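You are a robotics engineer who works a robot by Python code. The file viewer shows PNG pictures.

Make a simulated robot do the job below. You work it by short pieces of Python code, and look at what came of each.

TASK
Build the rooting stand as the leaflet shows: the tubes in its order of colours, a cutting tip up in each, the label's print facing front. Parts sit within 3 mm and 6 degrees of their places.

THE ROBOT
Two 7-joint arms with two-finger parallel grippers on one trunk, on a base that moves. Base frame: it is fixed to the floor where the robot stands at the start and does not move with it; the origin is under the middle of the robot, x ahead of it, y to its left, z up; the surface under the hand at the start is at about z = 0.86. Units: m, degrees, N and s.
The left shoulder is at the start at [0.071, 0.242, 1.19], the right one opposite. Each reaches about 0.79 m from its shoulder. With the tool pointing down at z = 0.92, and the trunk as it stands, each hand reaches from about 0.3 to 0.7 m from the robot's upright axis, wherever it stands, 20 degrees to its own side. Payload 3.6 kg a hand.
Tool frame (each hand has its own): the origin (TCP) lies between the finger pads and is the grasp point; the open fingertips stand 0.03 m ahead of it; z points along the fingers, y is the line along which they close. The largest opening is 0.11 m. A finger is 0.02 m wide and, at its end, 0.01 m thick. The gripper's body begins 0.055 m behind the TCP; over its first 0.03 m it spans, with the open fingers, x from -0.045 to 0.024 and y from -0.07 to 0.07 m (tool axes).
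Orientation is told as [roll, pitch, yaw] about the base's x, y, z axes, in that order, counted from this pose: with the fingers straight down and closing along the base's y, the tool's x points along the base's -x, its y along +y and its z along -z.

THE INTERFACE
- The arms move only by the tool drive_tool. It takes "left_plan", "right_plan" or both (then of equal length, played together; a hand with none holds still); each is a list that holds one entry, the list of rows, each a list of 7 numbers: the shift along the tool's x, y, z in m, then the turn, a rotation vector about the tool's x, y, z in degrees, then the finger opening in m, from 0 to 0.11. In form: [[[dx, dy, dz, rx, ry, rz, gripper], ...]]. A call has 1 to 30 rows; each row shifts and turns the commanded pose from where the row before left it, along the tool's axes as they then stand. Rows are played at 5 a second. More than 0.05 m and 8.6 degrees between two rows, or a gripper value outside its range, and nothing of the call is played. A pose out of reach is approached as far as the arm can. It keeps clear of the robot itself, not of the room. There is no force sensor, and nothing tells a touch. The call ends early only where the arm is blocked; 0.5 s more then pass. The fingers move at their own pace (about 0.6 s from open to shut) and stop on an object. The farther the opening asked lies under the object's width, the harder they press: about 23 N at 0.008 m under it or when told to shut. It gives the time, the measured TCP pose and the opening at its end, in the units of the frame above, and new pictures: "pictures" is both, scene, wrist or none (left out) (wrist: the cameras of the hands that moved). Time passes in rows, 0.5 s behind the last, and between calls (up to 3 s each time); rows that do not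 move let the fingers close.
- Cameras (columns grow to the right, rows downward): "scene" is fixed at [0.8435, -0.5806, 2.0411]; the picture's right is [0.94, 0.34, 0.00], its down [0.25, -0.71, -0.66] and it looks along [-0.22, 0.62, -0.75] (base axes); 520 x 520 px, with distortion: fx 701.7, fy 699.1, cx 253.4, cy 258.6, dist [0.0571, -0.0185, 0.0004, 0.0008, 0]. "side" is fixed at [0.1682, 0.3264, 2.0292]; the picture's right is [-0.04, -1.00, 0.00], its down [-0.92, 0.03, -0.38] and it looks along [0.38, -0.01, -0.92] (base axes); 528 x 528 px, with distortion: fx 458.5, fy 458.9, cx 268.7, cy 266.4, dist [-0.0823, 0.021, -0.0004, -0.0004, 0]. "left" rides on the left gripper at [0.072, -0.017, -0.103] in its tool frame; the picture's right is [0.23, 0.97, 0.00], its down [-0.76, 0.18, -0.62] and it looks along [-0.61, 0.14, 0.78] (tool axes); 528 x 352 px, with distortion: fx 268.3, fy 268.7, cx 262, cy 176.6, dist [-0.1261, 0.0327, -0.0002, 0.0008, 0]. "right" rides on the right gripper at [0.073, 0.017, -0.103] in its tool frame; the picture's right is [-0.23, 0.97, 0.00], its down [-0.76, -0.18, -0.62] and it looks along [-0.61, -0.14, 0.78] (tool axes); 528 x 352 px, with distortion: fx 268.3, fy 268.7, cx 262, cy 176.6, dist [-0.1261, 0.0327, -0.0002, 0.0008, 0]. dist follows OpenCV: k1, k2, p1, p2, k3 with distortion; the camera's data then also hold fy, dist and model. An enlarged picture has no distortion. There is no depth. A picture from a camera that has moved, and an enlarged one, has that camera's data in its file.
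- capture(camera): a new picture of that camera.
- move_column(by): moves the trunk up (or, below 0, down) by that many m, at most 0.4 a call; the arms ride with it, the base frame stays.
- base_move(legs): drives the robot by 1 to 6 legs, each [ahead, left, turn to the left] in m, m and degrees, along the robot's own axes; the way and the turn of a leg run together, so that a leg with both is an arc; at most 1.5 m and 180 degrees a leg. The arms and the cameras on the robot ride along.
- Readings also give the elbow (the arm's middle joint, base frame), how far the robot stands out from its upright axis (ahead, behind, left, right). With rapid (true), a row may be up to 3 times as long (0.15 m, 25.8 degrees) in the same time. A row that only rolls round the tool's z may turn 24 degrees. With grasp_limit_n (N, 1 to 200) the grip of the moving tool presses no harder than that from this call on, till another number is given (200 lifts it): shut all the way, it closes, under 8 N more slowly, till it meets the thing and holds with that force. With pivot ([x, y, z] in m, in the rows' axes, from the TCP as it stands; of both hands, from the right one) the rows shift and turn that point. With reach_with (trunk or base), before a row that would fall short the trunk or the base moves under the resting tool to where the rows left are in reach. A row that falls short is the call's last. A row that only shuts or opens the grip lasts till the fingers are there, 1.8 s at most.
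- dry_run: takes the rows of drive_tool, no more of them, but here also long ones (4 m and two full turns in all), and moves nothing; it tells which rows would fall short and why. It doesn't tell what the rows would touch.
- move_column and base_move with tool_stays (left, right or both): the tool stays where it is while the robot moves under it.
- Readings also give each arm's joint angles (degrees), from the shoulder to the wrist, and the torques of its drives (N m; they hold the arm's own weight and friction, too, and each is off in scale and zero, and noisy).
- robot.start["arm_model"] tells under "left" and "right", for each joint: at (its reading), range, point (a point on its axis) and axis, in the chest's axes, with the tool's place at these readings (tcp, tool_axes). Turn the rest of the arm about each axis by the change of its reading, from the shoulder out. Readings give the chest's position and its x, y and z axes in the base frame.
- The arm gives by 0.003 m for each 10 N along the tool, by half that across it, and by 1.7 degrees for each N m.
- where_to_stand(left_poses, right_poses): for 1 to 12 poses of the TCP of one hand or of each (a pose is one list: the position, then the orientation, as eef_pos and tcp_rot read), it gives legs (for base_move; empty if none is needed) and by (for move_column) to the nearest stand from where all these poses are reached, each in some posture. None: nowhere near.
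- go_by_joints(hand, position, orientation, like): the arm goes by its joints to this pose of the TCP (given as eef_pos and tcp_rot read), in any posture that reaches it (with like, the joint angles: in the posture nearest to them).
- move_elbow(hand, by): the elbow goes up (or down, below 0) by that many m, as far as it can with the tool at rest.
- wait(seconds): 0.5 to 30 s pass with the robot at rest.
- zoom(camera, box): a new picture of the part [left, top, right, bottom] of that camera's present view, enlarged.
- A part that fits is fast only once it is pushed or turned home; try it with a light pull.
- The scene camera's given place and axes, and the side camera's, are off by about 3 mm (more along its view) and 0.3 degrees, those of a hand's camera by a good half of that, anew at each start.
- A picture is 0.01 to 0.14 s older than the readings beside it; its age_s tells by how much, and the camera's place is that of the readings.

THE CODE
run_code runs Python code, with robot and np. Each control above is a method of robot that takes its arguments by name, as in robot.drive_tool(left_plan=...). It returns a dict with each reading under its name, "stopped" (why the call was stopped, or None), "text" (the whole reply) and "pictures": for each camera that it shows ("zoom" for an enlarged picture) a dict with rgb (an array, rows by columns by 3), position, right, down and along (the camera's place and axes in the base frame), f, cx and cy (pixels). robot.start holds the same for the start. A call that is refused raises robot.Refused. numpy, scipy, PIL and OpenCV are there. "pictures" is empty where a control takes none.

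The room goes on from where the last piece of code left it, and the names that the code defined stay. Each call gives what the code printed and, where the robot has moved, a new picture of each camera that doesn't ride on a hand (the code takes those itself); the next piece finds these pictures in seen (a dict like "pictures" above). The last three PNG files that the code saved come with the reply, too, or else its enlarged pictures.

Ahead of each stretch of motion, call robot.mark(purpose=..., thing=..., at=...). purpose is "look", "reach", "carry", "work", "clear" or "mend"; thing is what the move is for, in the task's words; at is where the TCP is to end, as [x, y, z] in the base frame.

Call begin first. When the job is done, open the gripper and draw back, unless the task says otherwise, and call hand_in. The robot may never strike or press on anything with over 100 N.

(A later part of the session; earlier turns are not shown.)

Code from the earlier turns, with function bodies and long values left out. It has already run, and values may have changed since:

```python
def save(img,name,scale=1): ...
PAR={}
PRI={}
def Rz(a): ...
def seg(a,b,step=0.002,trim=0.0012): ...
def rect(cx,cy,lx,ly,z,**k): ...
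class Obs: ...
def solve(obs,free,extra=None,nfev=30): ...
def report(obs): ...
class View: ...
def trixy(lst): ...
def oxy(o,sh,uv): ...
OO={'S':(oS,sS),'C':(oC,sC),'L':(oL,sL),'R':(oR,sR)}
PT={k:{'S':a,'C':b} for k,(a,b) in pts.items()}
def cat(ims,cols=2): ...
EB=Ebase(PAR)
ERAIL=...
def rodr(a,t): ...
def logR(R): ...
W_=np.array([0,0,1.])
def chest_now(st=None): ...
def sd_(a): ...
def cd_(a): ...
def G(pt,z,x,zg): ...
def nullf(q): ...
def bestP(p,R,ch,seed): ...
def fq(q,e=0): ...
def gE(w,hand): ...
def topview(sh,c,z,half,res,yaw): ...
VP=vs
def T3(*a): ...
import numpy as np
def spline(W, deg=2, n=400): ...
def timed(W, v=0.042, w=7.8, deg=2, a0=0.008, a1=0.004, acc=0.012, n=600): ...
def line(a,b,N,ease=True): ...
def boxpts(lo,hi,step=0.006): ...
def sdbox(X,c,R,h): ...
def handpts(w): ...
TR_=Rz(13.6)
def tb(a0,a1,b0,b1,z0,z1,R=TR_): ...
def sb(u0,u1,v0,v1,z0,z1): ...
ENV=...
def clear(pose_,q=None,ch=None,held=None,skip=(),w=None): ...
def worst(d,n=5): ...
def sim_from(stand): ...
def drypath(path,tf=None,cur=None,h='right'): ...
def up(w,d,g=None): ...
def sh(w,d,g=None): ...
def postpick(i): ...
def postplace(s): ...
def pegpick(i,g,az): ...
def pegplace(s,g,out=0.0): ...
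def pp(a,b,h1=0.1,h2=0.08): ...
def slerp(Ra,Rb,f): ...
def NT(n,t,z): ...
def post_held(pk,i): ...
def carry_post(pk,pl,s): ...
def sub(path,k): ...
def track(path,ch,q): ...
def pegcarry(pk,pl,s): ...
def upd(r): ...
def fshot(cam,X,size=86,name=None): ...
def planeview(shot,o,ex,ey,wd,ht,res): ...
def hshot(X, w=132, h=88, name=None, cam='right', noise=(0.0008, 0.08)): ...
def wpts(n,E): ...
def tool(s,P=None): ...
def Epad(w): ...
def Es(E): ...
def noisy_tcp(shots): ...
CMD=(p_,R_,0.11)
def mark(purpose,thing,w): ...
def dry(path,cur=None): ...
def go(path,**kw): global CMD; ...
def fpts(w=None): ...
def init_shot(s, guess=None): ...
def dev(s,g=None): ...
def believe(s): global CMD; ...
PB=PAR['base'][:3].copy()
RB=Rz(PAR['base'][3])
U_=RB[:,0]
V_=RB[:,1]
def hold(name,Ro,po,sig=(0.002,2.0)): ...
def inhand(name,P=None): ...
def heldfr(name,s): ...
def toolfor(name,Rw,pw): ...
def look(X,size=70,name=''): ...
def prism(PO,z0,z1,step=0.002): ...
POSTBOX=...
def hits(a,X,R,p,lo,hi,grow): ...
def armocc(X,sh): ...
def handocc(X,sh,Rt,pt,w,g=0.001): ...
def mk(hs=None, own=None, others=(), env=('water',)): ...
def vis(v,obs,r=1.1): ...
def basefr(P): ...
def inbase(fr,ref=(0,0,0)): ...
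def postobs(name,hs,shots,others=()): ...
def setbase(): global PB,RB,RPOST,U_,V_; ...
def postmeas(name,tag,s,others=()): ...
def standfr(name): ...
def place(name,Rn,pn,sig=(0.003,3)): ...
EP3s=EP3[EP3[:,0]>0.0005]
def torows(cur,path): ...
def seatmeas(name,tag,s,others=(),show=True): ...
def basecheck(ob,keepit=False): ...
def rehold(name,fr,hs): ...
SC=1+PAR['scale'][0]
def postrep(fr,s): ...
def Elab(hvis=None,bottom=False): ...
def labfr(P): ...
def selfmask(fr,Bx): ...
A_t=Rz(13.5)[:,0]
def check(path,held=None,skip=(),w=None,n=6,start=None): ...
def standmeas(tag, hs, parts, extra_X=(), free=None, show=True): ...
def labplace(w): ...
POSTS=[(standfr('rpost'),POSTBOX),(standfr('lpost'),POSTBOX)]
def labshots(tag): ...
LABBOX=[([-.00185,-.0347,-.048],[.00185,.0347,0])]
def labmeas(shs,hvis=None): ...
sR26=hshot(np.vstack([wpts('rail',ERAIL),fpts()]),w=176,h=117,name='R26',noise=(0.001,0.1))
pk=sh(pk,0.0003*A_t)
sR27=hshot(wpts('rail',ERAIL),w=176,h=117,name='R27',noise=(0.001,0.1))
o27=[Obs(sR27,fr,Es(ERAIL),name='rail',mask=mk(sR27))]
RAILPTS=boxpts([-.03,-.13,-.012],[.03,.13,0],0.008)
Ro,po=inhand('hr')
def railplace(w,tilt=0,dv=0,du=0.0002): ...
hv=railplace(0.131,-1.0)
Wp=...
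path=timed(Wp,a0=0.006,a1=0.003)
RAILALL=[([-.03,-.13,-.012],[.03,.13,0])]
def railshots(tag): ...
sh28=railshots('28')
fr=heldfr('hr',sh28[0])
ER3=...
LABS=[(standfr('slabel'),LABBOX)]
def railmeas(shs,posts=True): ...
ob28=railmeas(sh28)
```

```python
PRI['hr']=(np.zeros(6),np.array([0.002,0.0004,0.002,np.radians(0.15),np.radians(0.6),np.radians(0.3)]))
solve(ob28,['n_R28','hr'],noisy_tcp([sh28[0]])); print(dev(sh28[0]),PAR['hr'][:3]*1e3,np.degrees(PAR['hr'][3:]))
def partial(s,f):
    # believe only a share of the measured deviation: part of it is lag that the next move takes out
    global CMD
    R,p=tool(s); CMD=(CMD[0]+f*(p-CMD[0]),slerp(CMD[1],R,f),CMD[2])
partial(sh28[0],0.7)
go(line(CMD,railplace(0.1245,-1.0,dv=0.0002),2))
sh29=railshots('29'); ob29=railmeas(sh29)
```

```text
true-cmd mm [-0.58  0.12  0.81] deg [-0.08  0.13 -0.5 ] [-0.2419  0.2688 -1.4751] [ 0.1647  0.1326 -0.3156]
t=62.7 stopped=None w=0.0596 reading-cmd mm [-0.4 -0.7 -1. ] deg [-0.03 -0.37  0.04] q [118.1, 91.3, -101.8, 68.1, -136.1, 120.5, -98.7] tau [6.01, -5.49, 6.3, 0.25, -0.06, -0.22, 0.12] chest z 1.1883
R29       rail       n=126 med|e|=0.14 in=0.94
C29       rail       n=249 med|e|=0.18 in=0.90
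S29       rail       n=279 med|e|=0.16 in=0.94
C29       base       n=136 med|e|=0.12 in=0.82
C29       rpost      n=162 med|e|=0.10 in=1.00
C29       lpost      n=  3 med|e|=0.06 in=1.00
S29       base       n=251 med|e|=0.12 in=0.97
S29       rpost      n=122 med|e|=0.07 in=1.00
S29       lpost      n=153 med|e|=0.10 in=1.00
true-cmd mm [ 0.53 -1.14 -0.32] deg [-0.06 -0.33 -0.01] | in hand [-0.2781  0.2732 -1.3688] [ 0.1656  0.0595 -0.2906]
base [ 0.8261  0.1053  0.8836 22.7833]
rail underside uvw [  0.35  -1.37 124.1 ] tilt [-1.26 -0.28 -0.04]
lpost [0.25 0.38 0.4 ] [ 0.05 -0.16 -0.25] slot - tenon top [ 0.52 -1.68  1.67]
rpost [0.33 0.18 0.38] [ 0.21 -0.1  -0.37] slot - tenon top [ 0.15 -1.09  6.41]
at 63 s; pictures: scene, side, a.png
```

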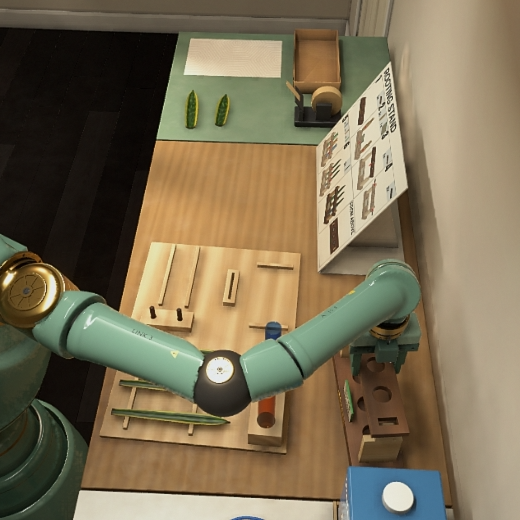

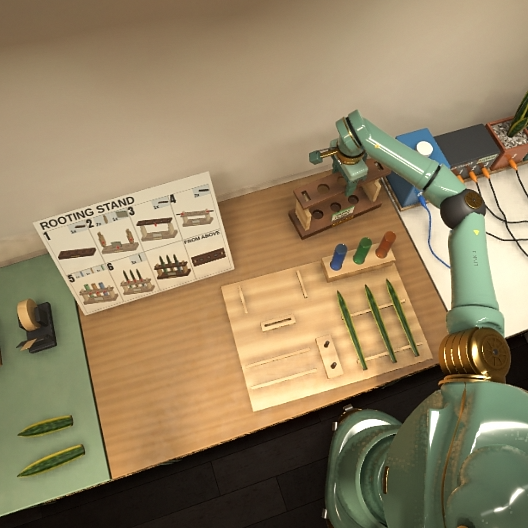

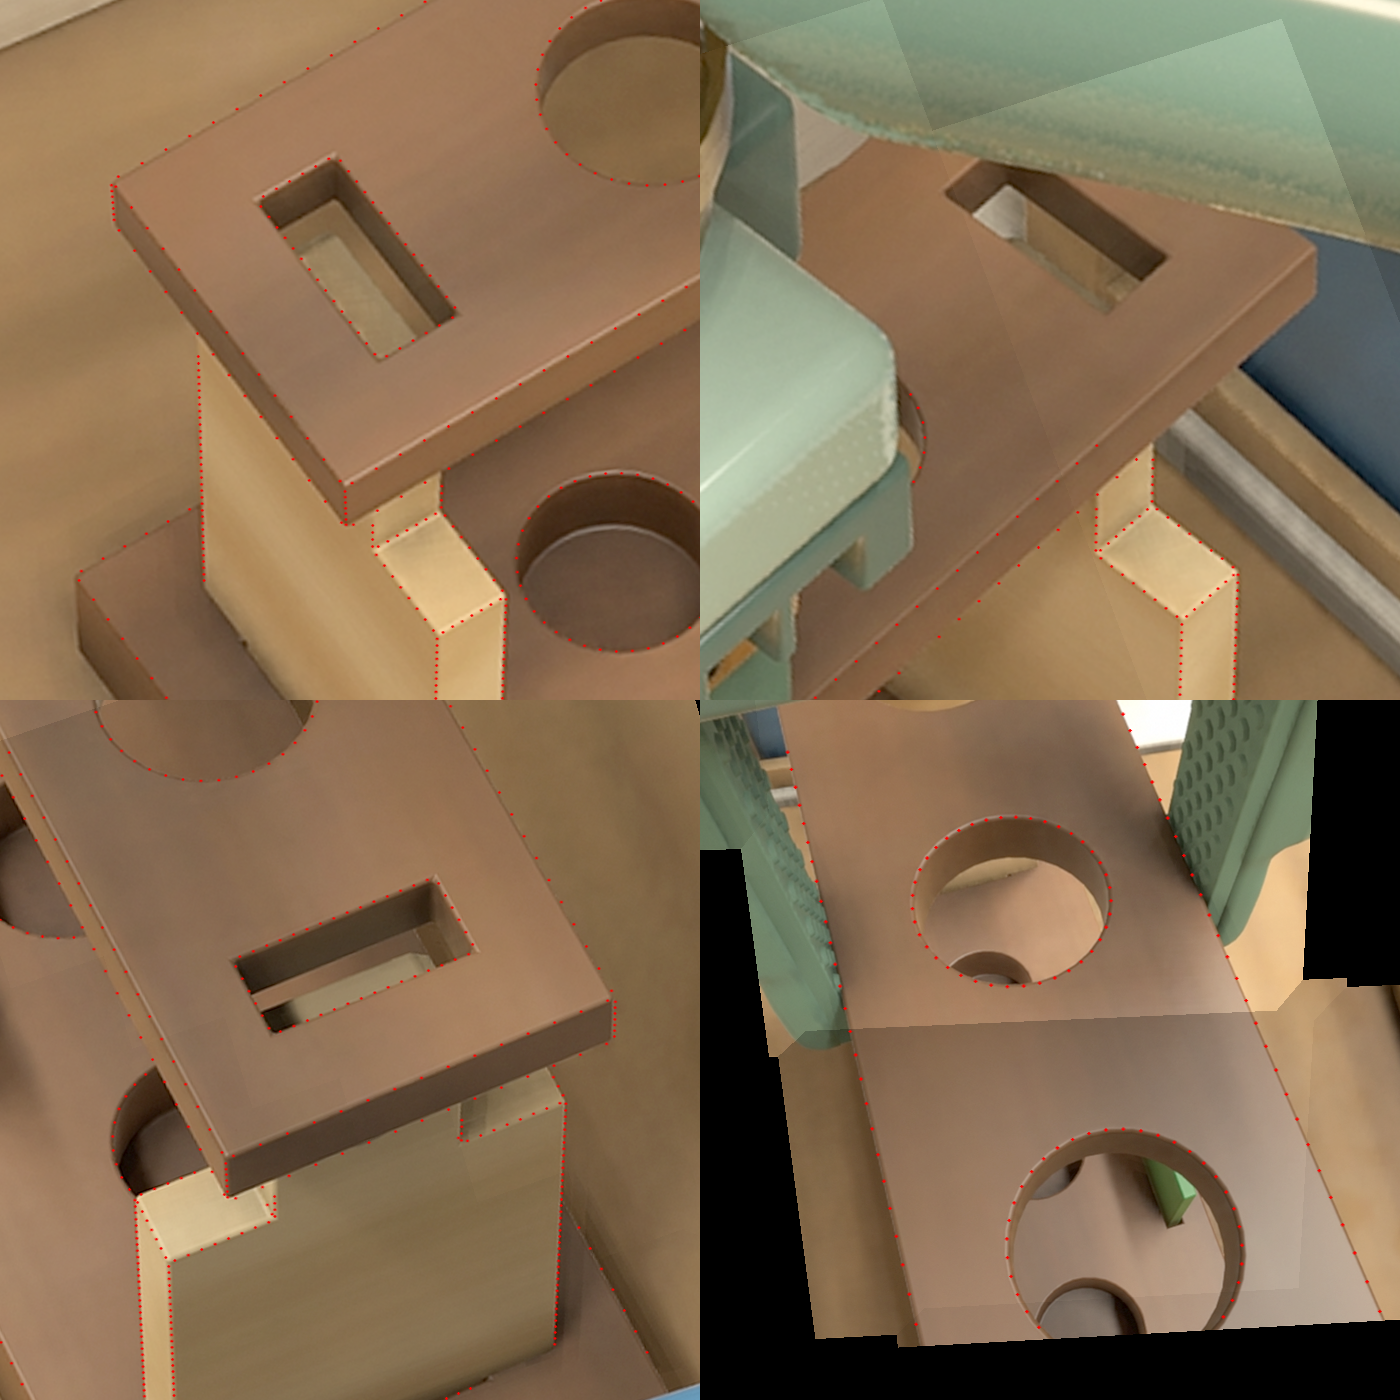

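```python
believe(sh29[0])
tg=sh(CMD,0.0013*V_-0.0002*U_-0.0004*W_)
go(line(CMD,tg,2))
sh30=railshots('30'); ob30=railmeas(sh30)
```

```text
t=63.6 stopped=None w=0.0596 reading-cmd mm [-0.4  0.6 -1.5] deg [ 0.03 -0.04  0.05] q [118.0, 91.2, -101.9, 68.3, -135.7, 120.2, -98.3] tau [5.25, -6.2, 6.82, 0.27, -0.08, -0.2, -0.03] chest z 1.1883
R30       rail       n=126 med|e|=0.13 in=0.94
C30       rail       n=248 med|e|=0.20 in=0.90
S30       rail       n=281 med|e|=0.15 in=0.92
C30       base       n=133 med|e|=0.11 in=0.83
C30       rpost      n=166 med|e|=0.11 in=0.99
C30       lpost      n=  4 med|e|=0.05 in=1.00
S30       base       n=250 med|e|=0.12 in=0.98
S30       rpost      n=119 med|e|=0.07 in=1.00
S30       lpost      n=148 med|e|=0.10 in=1.00
true-cmd mm [-0.74 -0.05 -0.48] deg [-0.05 -0.02  0.  ] | in hand [-0.211   0.2536 -1.4646] [ 0.1291  0.0756 -0.2581]
base [ 0.8262  0.1053  0.8836 22.7815]
rail underside uvw [ -0.58   0.23 123.33] tilt [-1.29 -0.32 -0.07]
lpost [0.26 0.38 0.4 ] [ 0.05 -0.19 -0.25] slot - tenon top [-0.32 -0.07  0.83]
rpost [0.32 0.19 0.39] [ 0.22 -0.1  -0.38] slot - tenon top [-0.83  0.52  5.71]
at 64 s; pictures: scene, side, a.png
```

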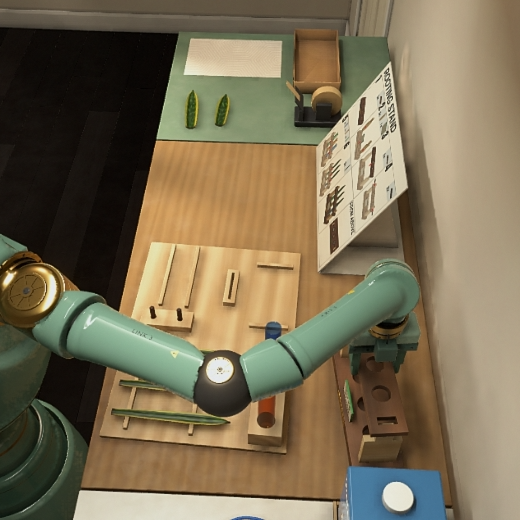

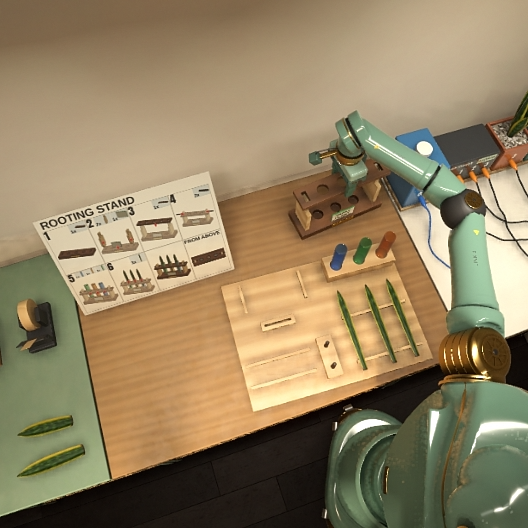

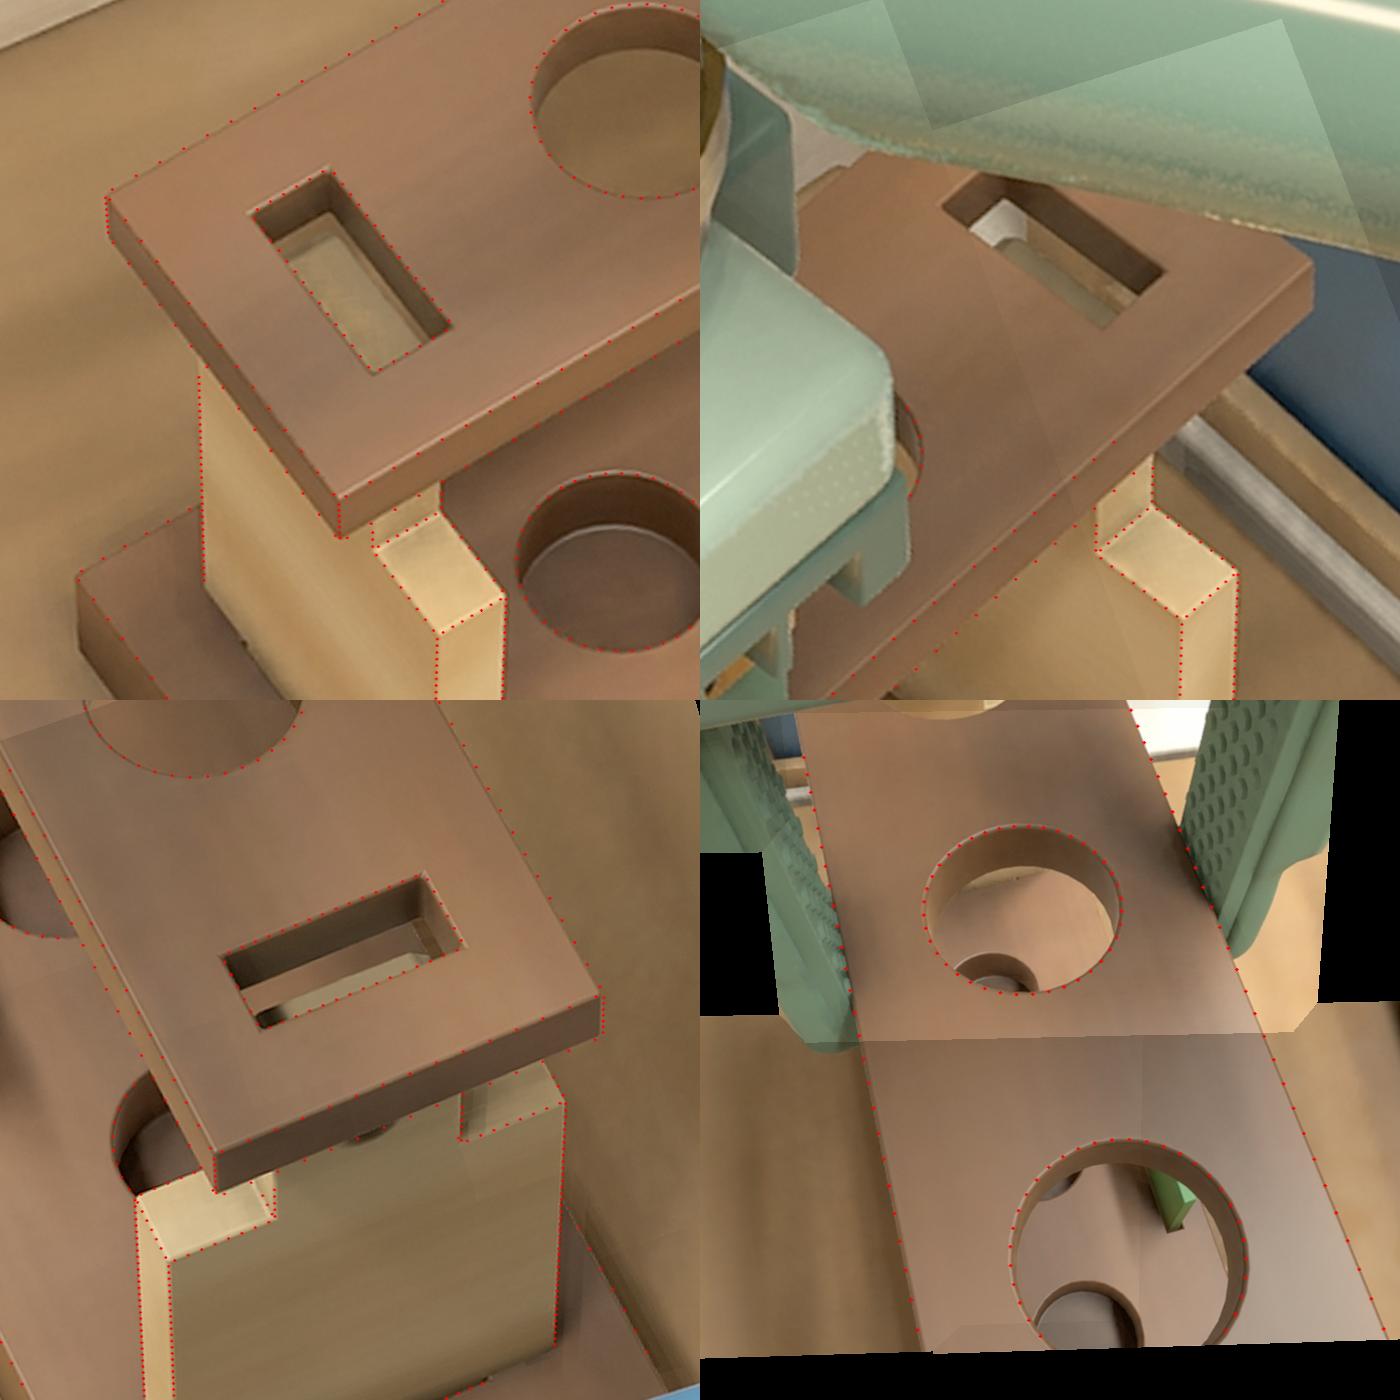

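```python
believe(sh30[0])
go(line(CMD,sh(CMD,-0.0043*W_+0.0002*U_),2))
sh31=railshots('31'); ob31=railmeas(sh31)
```

```text
t=64.4 stopped=None w=0.0596 reading-cmd mm [-0.2  0.7 -1. ] deg [ 0.08 -0.01  0.05] q [117.5, 91.3, -102.2, 68.4, -134.8, 119.0, -97.6] tau [6.06, -5.73, 6.61, 0.66, -0.05, -0.25, 0.02] chest z 1.1883
R31       rail       n=126 med|e|=0.13 in=0.94
C31       rail       n=249 med|e|=0.20 in=0.86
S31       rail       n=282 med|e|=0.15 in=0.93
C31       base       n=132 med|e|=0.11 in=0.83
C31       rpost      n=163 med|e|=0.10 in=0.99
C31       lpost      n=  2 med|e|=0.06 in=1.00
S31       base       n=249 med|e|=0.12 in=0.98
S31       rpost      n=118 med|e|=0.07 in=1.00
S31       lpost      n=143 med|e|=0.10 in=1.00
true-cmd mm [0.34 0.75 0.82] deg [ 0.03 -0.05 -0.02] | in hand [-0.1495  0.2776 -1.5626] [ 0.1098  0.046  -0.3113]
base [ 0.8262  0.1053  0.8836 22.7848]
rail underside uvw [  0.27   0.85 119.96] tilt [-1.31 -0.39 -0.04]
lpost [0.24 0.4  0.4 ] [ 0.06 -0.19 -0.26] slot - tenon top [ 0.51  0.53 -2.58]
rpost [0.31 0.2  0.4 ] [ 0.22 -0.1  -0.35] slot - tenon top [0.08 1.14 2.36]
at 64 s; pictures: scene, side, a.png
```

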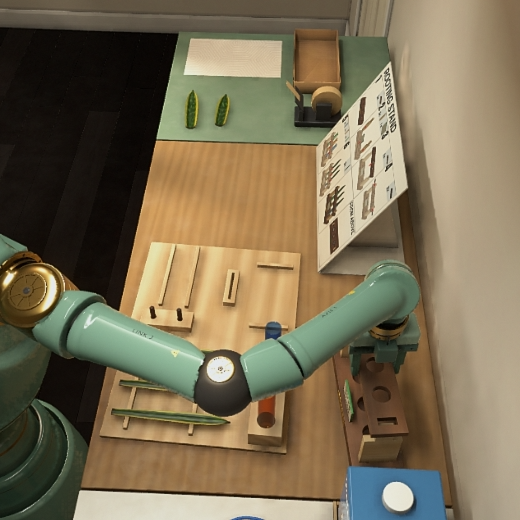

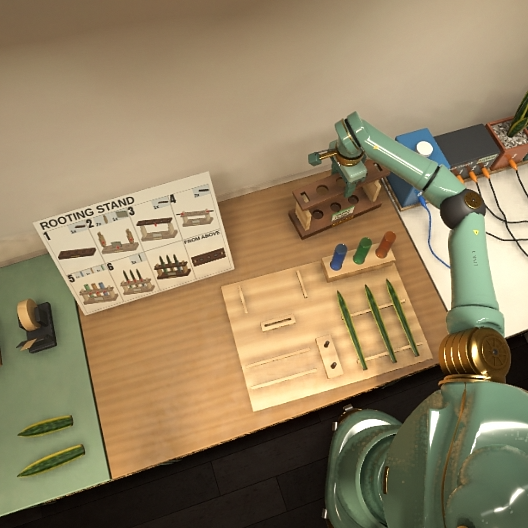

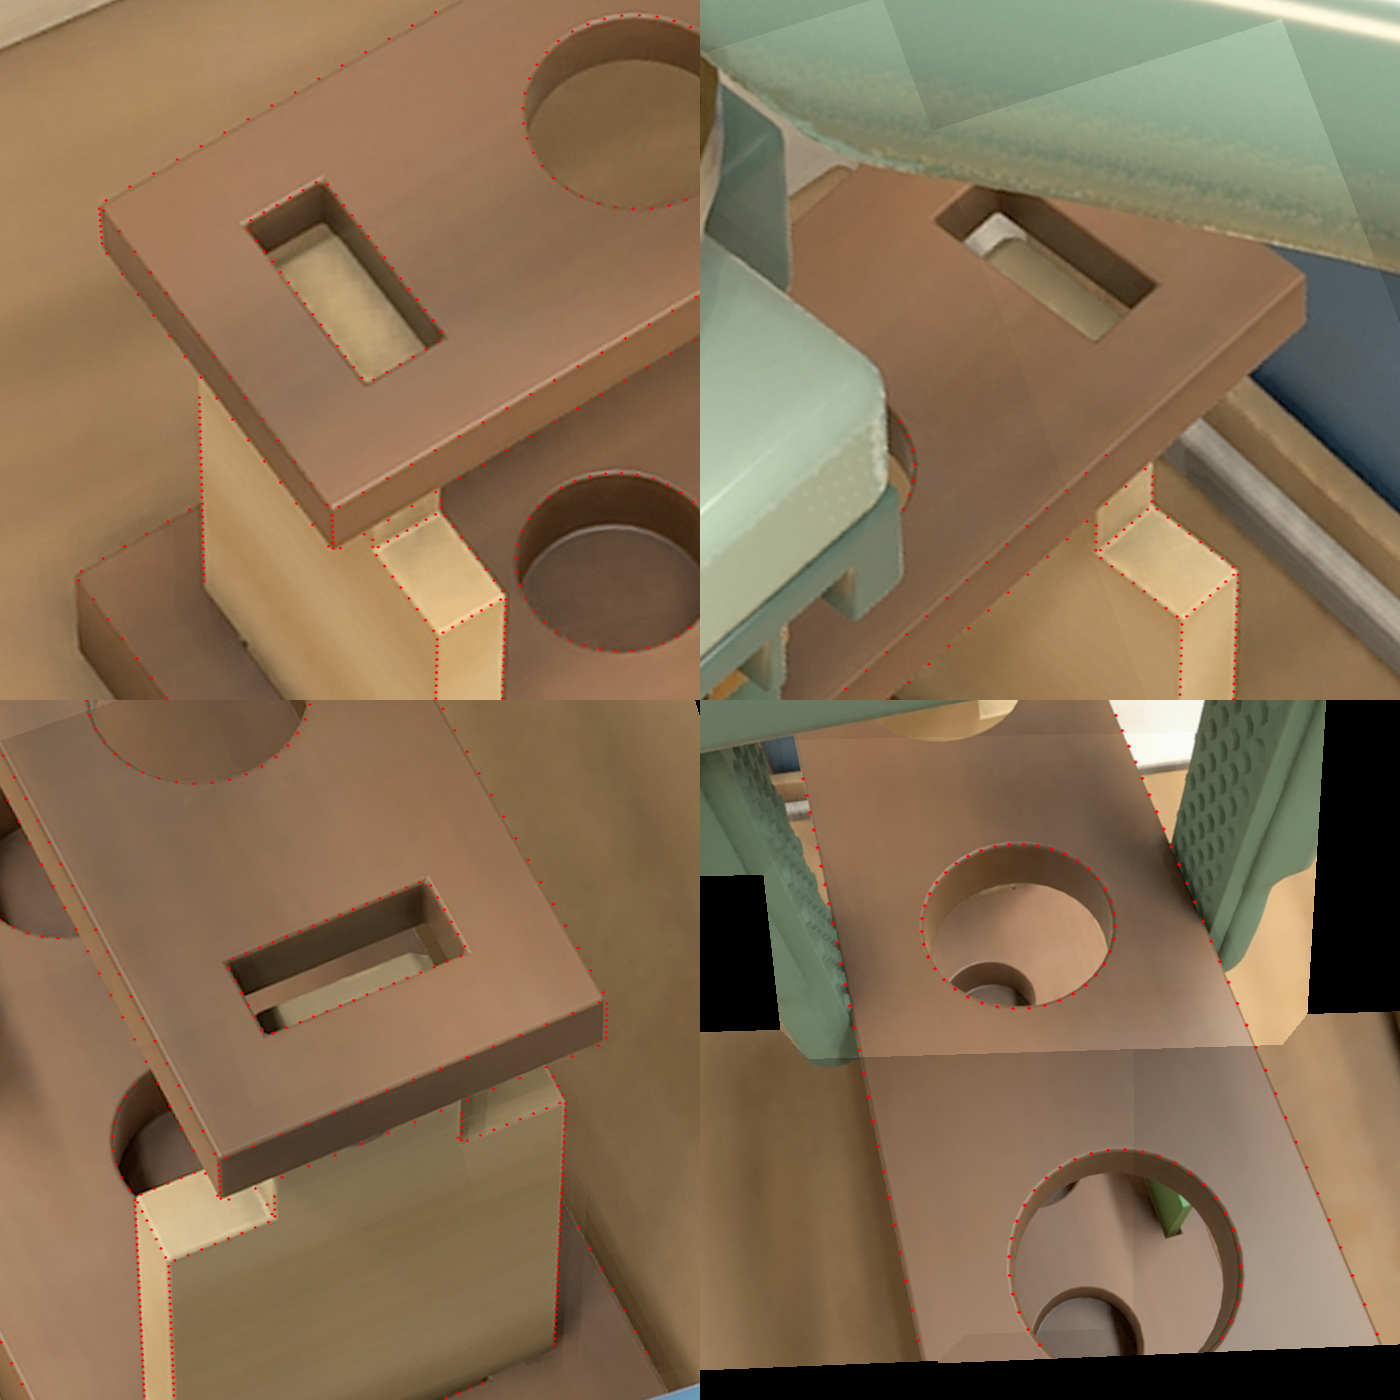

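```python
believe(sh31[0])
go(line(CMD,sh(CMD,-0.0012*W_-0.0009*V_-0.0001*U_),2))
sh32=railshots('32'); ob32=railmeas(sh32)
```

```text
t=64.8 stopped=None w=0.0596 reading-cmd mm [-0.4  1.  -0.7] deg [0.05 0.03 0.07] q [117.4, 91.2, -102.3, 68.2, -134.5, 118.7, -97.5] tau [5.95, -6.21, 6.37, 0.0, -0.13, -0.26, 0.09] chest z 1.1883
R32       rail       n=126 med|e|=0.12 in=0.93
C32       rail       n=249 med|e|=0.21 in=0.91
S32       rail       n=281 med|e|=0.13 in=0.94
C32       base       n=131 med|e|=0.11 in=0.83
C32       rpost      n=158 med|e|=0.11 in=1.00
C32       lpost      n=  2 med|e|=0.06 in=1.00
S32       base       n=249 med|e|=0.12 in=0.98
S32       rpost      n=116 med|e|=0.06 in=1.00
S32       lpost      n=141 med|e|=0.11 in=1.00
true-cmd mm [-0.14  0.49 -0.22] deg [-0.01  0.01  0.01] | in hand [-0.1613  0.2591 -1.5026] [ 0.1317  0.0698 -0.2835]
base [ 0.8262  0.1053  0.8836 22.7836]
rail underside uvw [  0.2    0.44 118.5 ] tilt [-1.3  -0.36 -0.06]
lpost [0.26 0.38 0.4 ] [ 0.04 -0.2  -0.24] slot - tenon top [ 0.47  0.13 -4.01]
rpost [0.3  0.19 0.42] [ 0.22 -0.1  -0.39] slot - tenon top [-0.01  0.74  0.85]
at 65 s; pictures: scene, side, a.png
```

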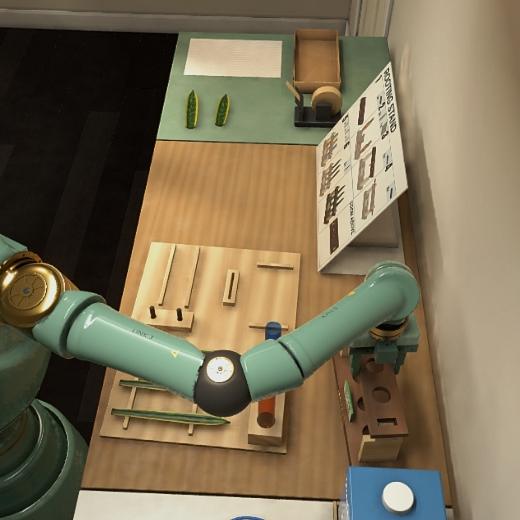

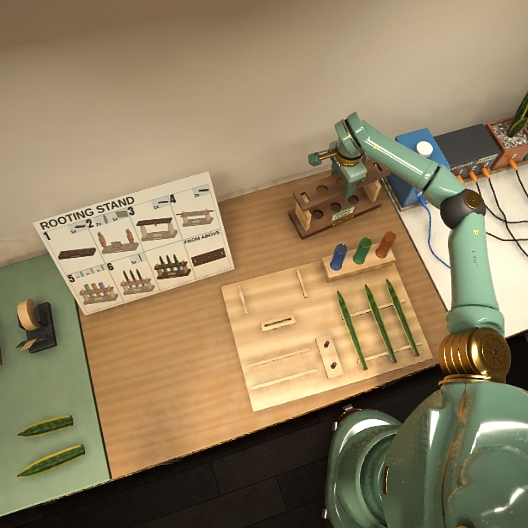

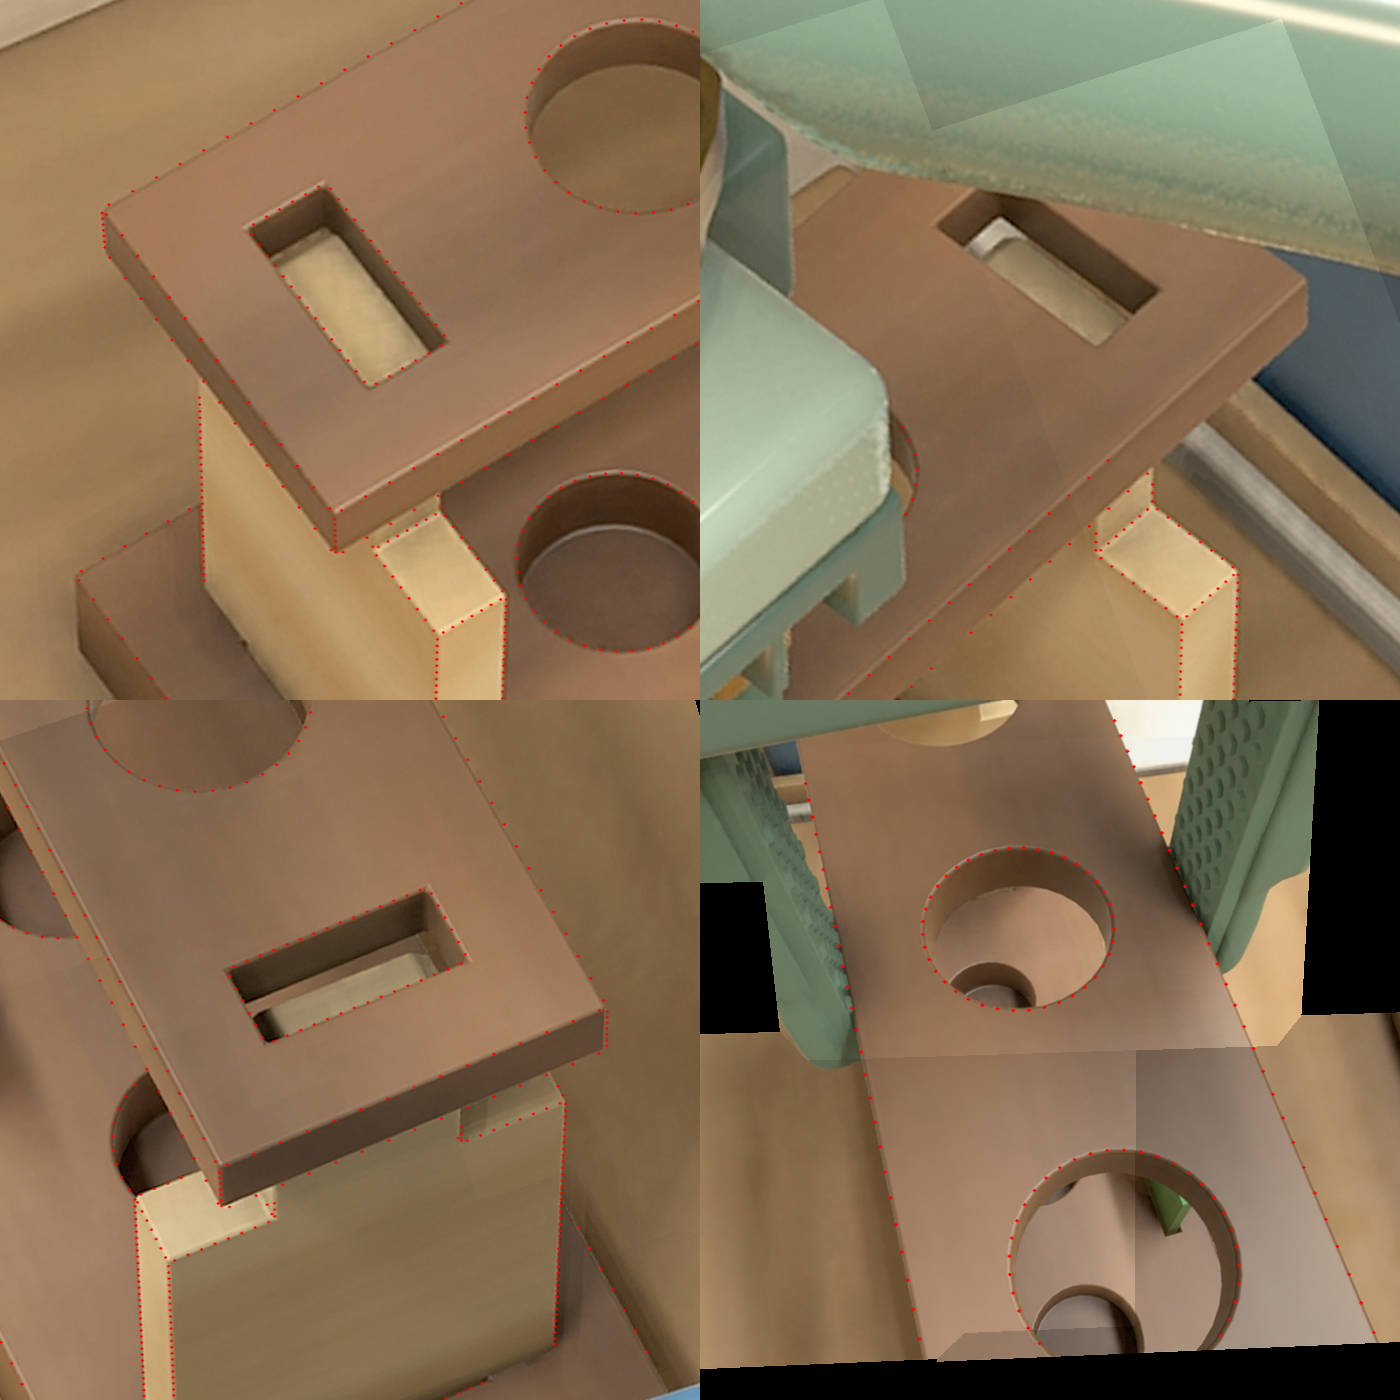

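```python
believe(sh32[0]); c=CMD
go([sh(c,-0.0008*V_-0.0002*W_),sh(c,-0.0009*V_-0.002*W_),sh(c,-0.0009*V_-0.005*W_)])
sh33=railshots('33'); ob33=railmeas(sh33)
```

```text
t=65.8 stopped=None w=0.0596 reading-cmd mm [-1.   0.  -0.4] deg [0.06 0.02 0.06] q [116.8, 91.5, -102.7, 68.4, -133.6, 117.5, -96.8] tau [5.92, -5.22, 6.93, 0.18, -0.08, -0.31, -0.06] chest z 1.1883
R33       rail       n=126 med|e|=0.11 in=0.94
C33       rail       n=249 med|e|=0.20 in=0.88
S33       rail       n=280 med|e|=0.14 in=0.94
C33       base       n=128 med|e|=0.11 in=0.86
C33       rpost      n=135 med|e|=0.10 in=1.00
S33       base       n=247 med|e|=0.13 in=0.98
S33       rpost      n=110 med|e|=0.07 in=1.00
S33       lpost      n=130 med|e|=0.11 in=1.00
true-cmd mm [ 0.06 -0.52  0.04] deg [-0.03 -0.02  0.  ] | in hand [-0.1839  0.256  -1.4465] [ 0.1495  0.1184 -0.2736]
base [ 0.8262  0.1053  0.8836 22.7854]
rail underside uvw [  0.03  -1.01 113.49] tilt [-1.29 -0.34 -0.06]
lpost [0.22 0.38 0.39] [ 0.48 -0.23 -0.26] slot - tenon top [ 0.41 -0.41 -8.98]
rpost [0.29 0.21 0.47] [ 0.42 -0.11 -0.18] slot - tenon top [-0.14 -0.32 -4.23]
at 66 s; pictures: scene, side, a.png
```

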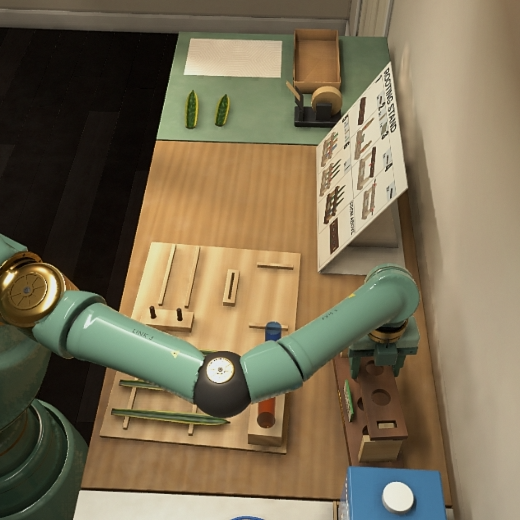

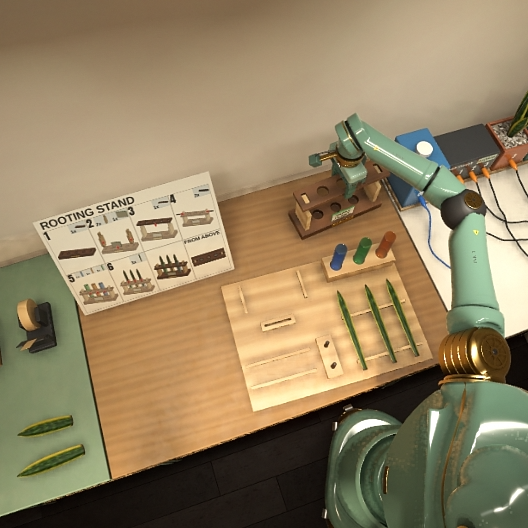

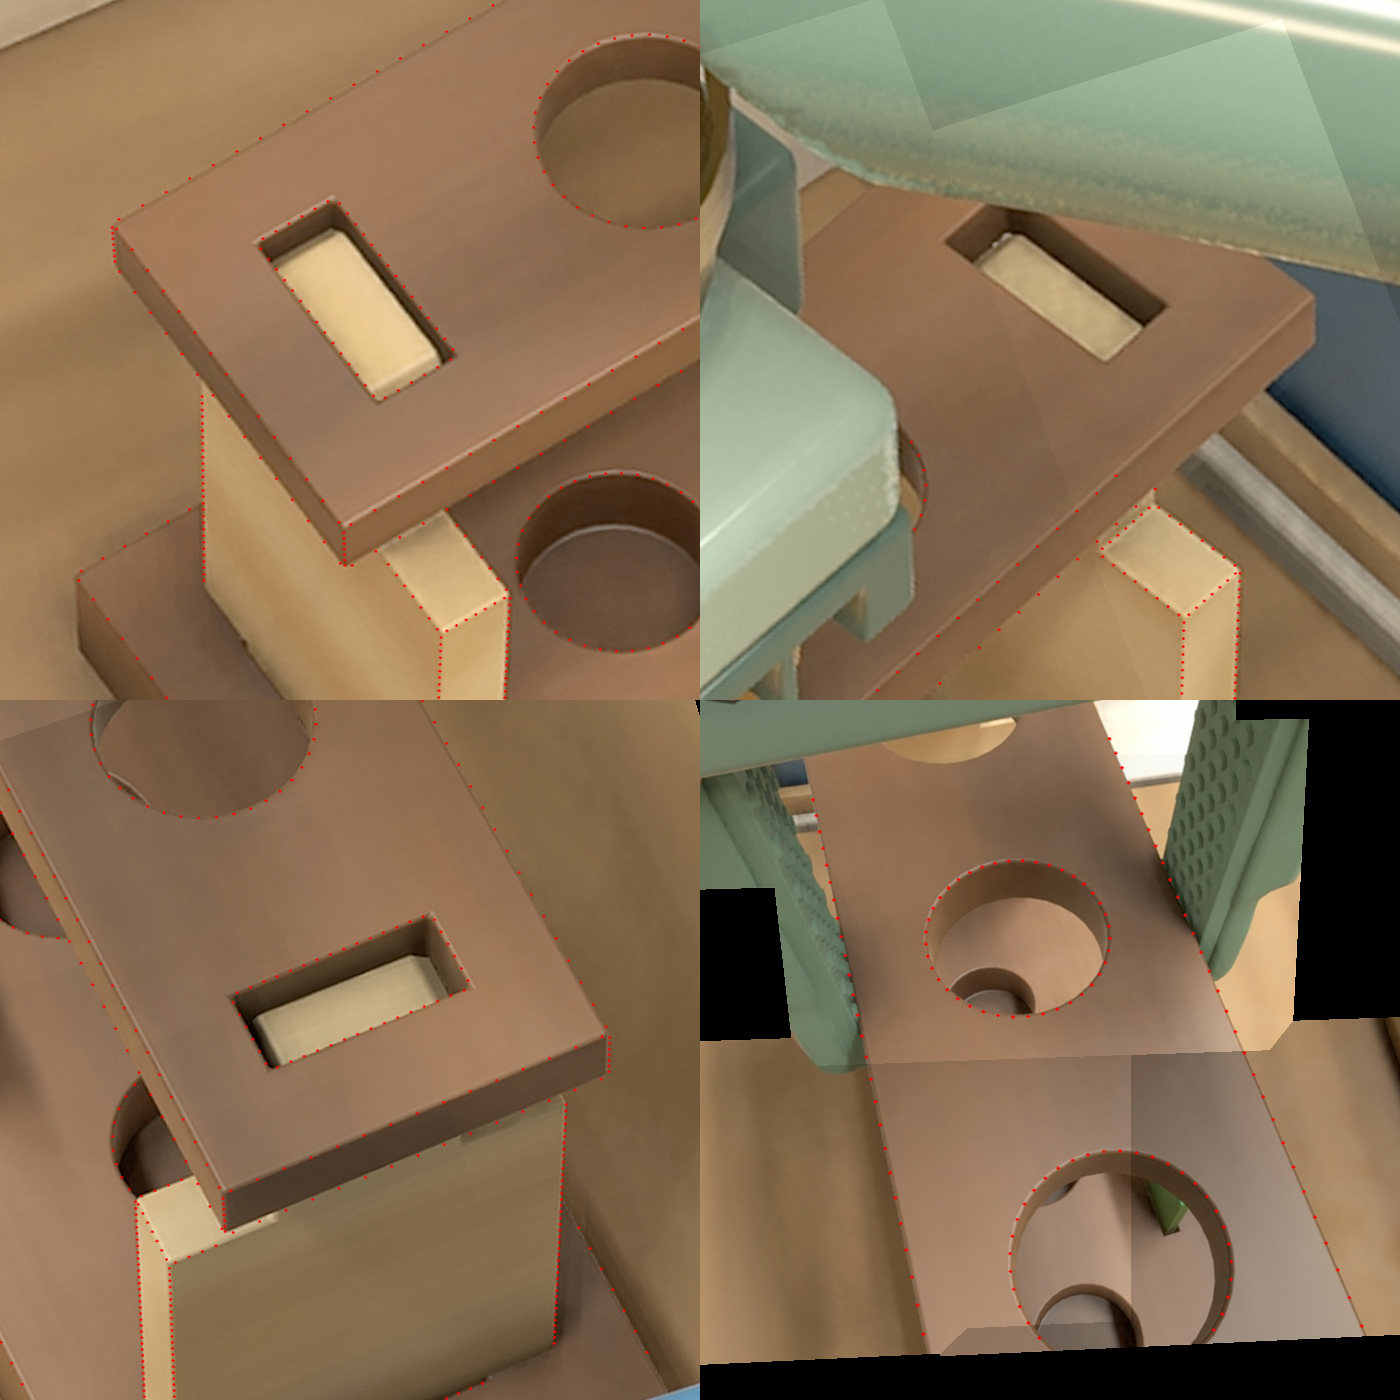

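```python
believe(sh33[0])
mid=railplace(0.102,0,dv=-0.0002); end=railplace(0.0795,0,dv=-0.0001)
go(line(CMD,mid,2,False)+line(mid,end,4))
for n in ('rpost','lpost'): PAR[n][3]=0.001
sh34=railshots('34'); ob34=railmeas(sh34)
```

```text
t=67.4 stopped=None w=0.0596 reading-cmd mm [-1.1 -0.6 -0.5] deg [ 0.17 -0.09  0.09] q [113.3, 92.2, -105.8, 68.4, -124.8, 107.8, -92.2] tau [4.59, -3.66, 5.42, 0.54, -0.18, 0.13, 0.05] chest z 1.1894
R34       rail       n=123 med|e|=0.07 in=0.96
C34       rail       n=221 med|e|=0.20 in=0.92
S34       rail       n=244 med|e|=0.09 in=0.94
C34       base       n= 97 med|e|=0.07 in=0.98
C34       rpost      n=226 med|e|=0.11 in=0.95
S34       base       n=202 med|e|=0.18 in=0.98
S34       rpost      n= 81 med|e|=0.04 in=0.99
S34       lpost      n=213 med|e|=0.11 in=0.93
true-cmd mm [-0.95 -1.01  0.94] deg [ 0.14 -0.02 -0.08] | in hand [-0.1691  0.1822 -1.4214] [ 0.1325  0.0499 -0.3834]
base [ 0.8263  0.1053  0.8836 22.7855]
rail underside uvw [-1.18 -0.56 80.43] tilt [ 0.05 -0.09  0.03]
lpost [-0.13  0.1   0.38] [ 0.11 -0.24 -0.32] slot - tenon top [ -0.61  -0.42 -39.52]
rpost [-0.52  0.29  0.48] [ 0.31 -0.07  0.22] slot - tenon top [ -0.46  -0.2  -39.82]
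at 67 s; pictures: scene, side, a.png
```

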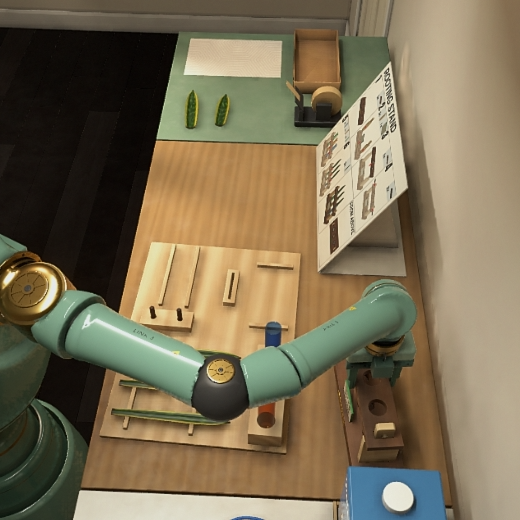

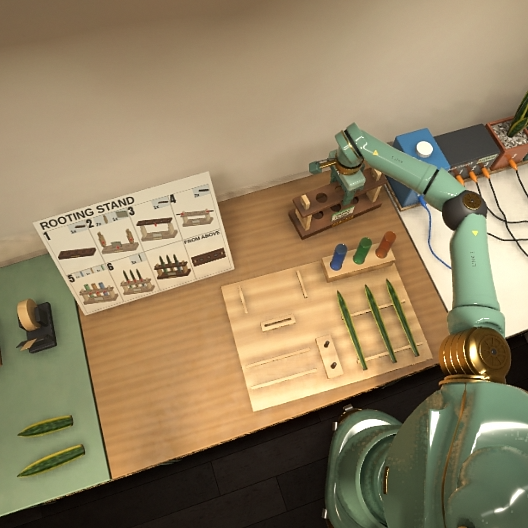

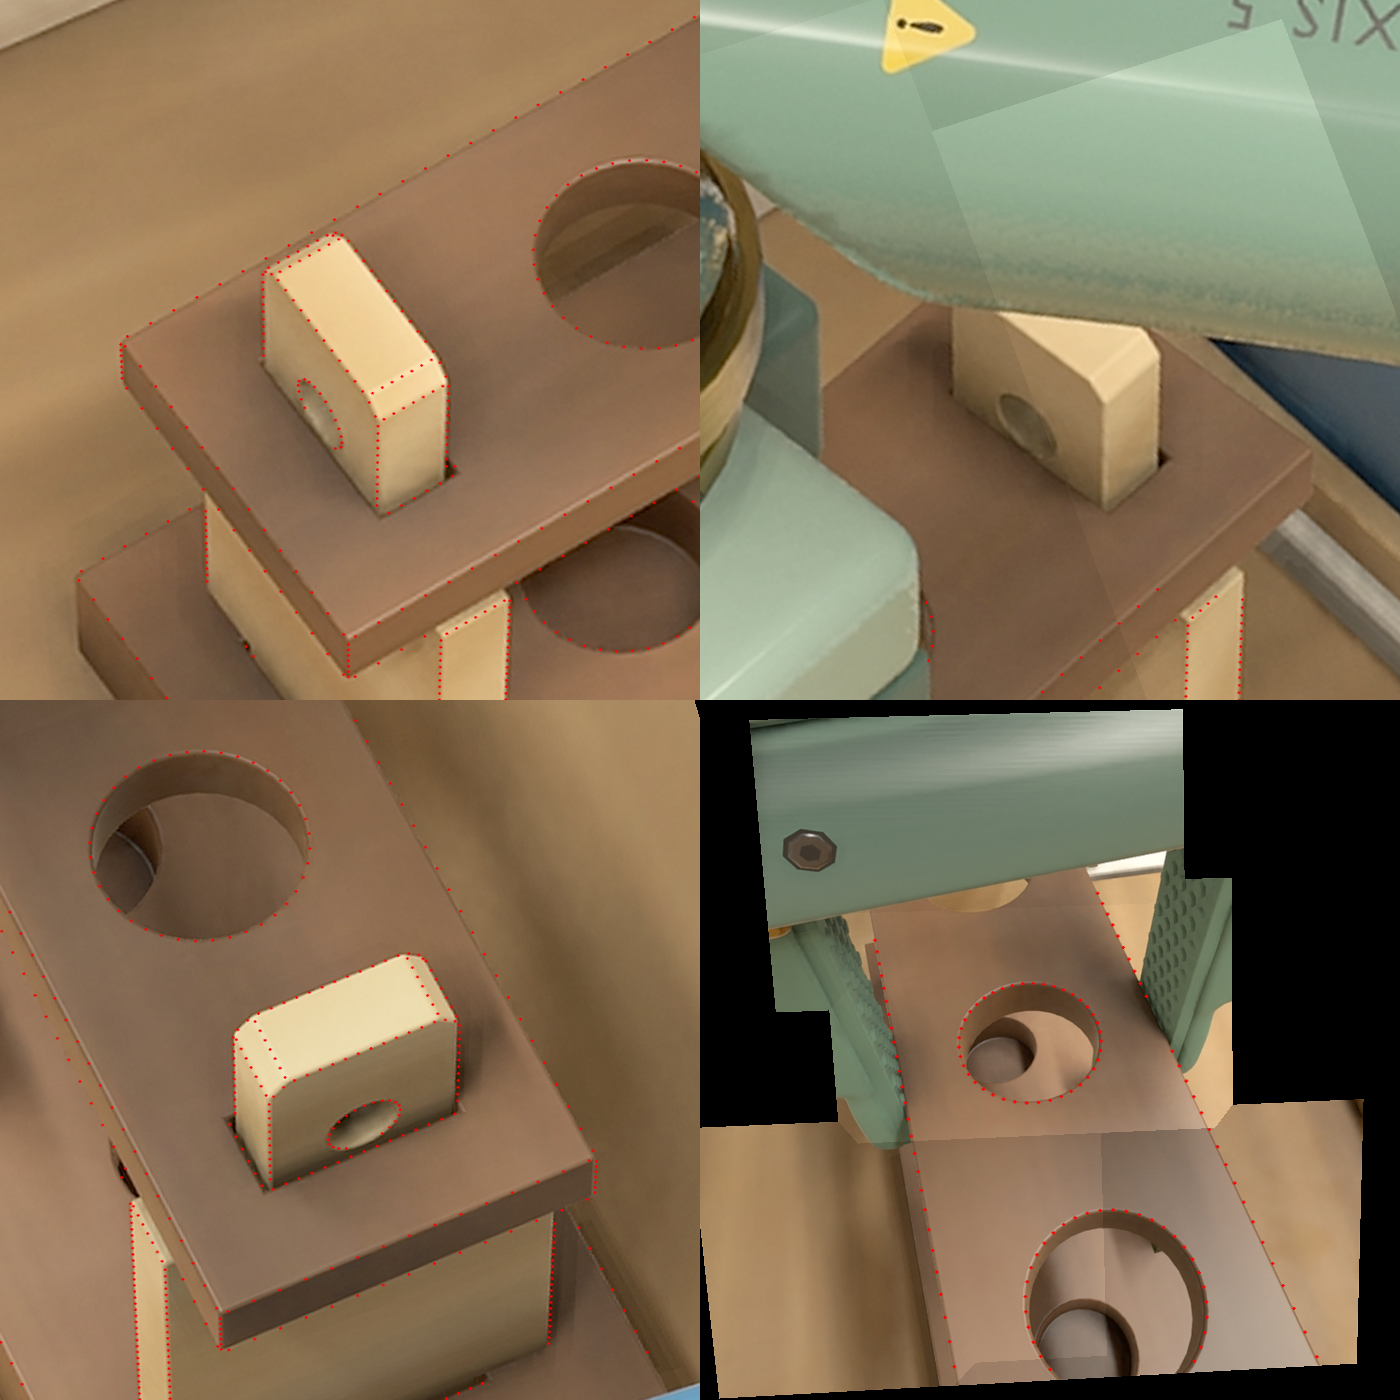

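```python
believe(sh34[0])
go([sh(CMD,0.0007*U_+0.0003*V_+0.0005*W_)])
ENV['srail']=sb(-.03,.03,-.13,.13,.08,.0923)
for k,(a,b) in {'peg1':((228,224),(504,312)),'peg2':((474,433),(191,236))}.items():
    PAR['p_'+k]=T3((VP[0],a),(VP[1],b))[0]; print(k,PAR['p_'+k],PAR['p_'+k]@TR_)
for k in ['blue top','green top','or top','leaf1tip','leaf2tip','leaf3tip']:
    PAR['p_'+k]=trixy([(OO[c][1],oxy(*OO[c],uv)) for c,uv in PT[k].items()])[0]; print(k,PAR['p_'+k])
GZ=0.027; GE=0.006
def pegpick(i,g,az,w=0.026): return G(PAR['p_peg%d'%i]-GE*W_,cd_(g)*Rz(13.5+az)[:,0]-sd_(g)*W_,W_,GZ)+(w,)
def pegplace(s,g,out=0.0): return G(PB+s*(0.133-GE+out)*V_+0.098*W_,-s*sd_(g)*V_-cd_(g)*W_,s*V_,GZ)+(0.0,)
ch=chest_now()
for i in (1,2):
    for az in (100,110,120,135,150,165,180,195):
        p_=pegpick(i,20,az); q,e=bestP(p_[0],p_[1],ch,[47,90,-77,110,-30,60,-130])
        print(i,az,fq(q,e),worst(clear(p_,q,ch,skip=('peg%d'%i,)),4))
for s in (1,-1):
    for g in (15,20):
        for out in (0.036,0):
            p_=pegplace(s,g,out); q,e=bestP(p_[0],p_[1],ch,[103,46,-120,30,-133,125,-95] if s>0 else [103,95,-94,36,-110,112,48]); print(s,g,out,fq(q,e),worst(clear(p_,q,ch,w=0.01),5))
```

```text
t=68.0 stopped=None w=0.0596 reading-cmd mm [ 1.   0.1 -1.5] deg [-0.14  0.07 -0.03] q [113.2, 91.9, -105.8, 67.7, -124.6, 107.9, -92.6] tau [4.29, -4.25, 5.01, -0.43, -0.18, -0.4, -0.04] chest z 1.1893
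peg1 [0.4254 0.168  0.9174] [0.453  0.0633 0.9174]
peg2 [0.3718 0.155  0.9174] [0.3978 0.0633 0.9174]
blue top [0.6358 0.1256 1.0089]
green top [0.6516 0.0627 1.008 ]
or top [ 0.6665 -0.0004  1.0081]
leaf1tip [0.5735 0.1245 0.8797]
leaf2tip [0.5877 0.0477 0.8802]
leaf3tip [ 0.6022 -0.0126  0.8803]
Traceback (most recent call last):
  File "code84", line 15, in <module>
    p_=pegpick(i,20,az); q,e=bestP(p_[0],p_[1],ch,[47,90,-77,110,-30,60,-130])
                             ~~~~~^^^^^^^^^^^^^^^^^^^^^^^^^^^^^^^^^^^^^^^^^^^^
  File "code21", line 6, in bestP
    pc,Rc=ch; q,e=AR.ik(Rc.T@(p-pc),Rc.T@R,np.radians(seed),120,nullf); return q,e
                  ~~~~~^^^^^^^^^^^^^^^^^^^^^^^^^^^^^^^^^^^^^^^^^^^^^^^
  File "code21", line 4, in nullf
    m=np.degrees(np.minimum(q-AR.lim[:,0],AR.lim[:,1]-q)); return -0.08*np.sign(q-mid)*np.exp(-m/15)
                                                                                ~^~~~
ValueError: setting an array element with a sequence. The requested array has an inhomogeneous shape after 1 dimensions. The detected shape was (3,) + inhomogeneous part.
at 68 s; pictures: scene, side
```

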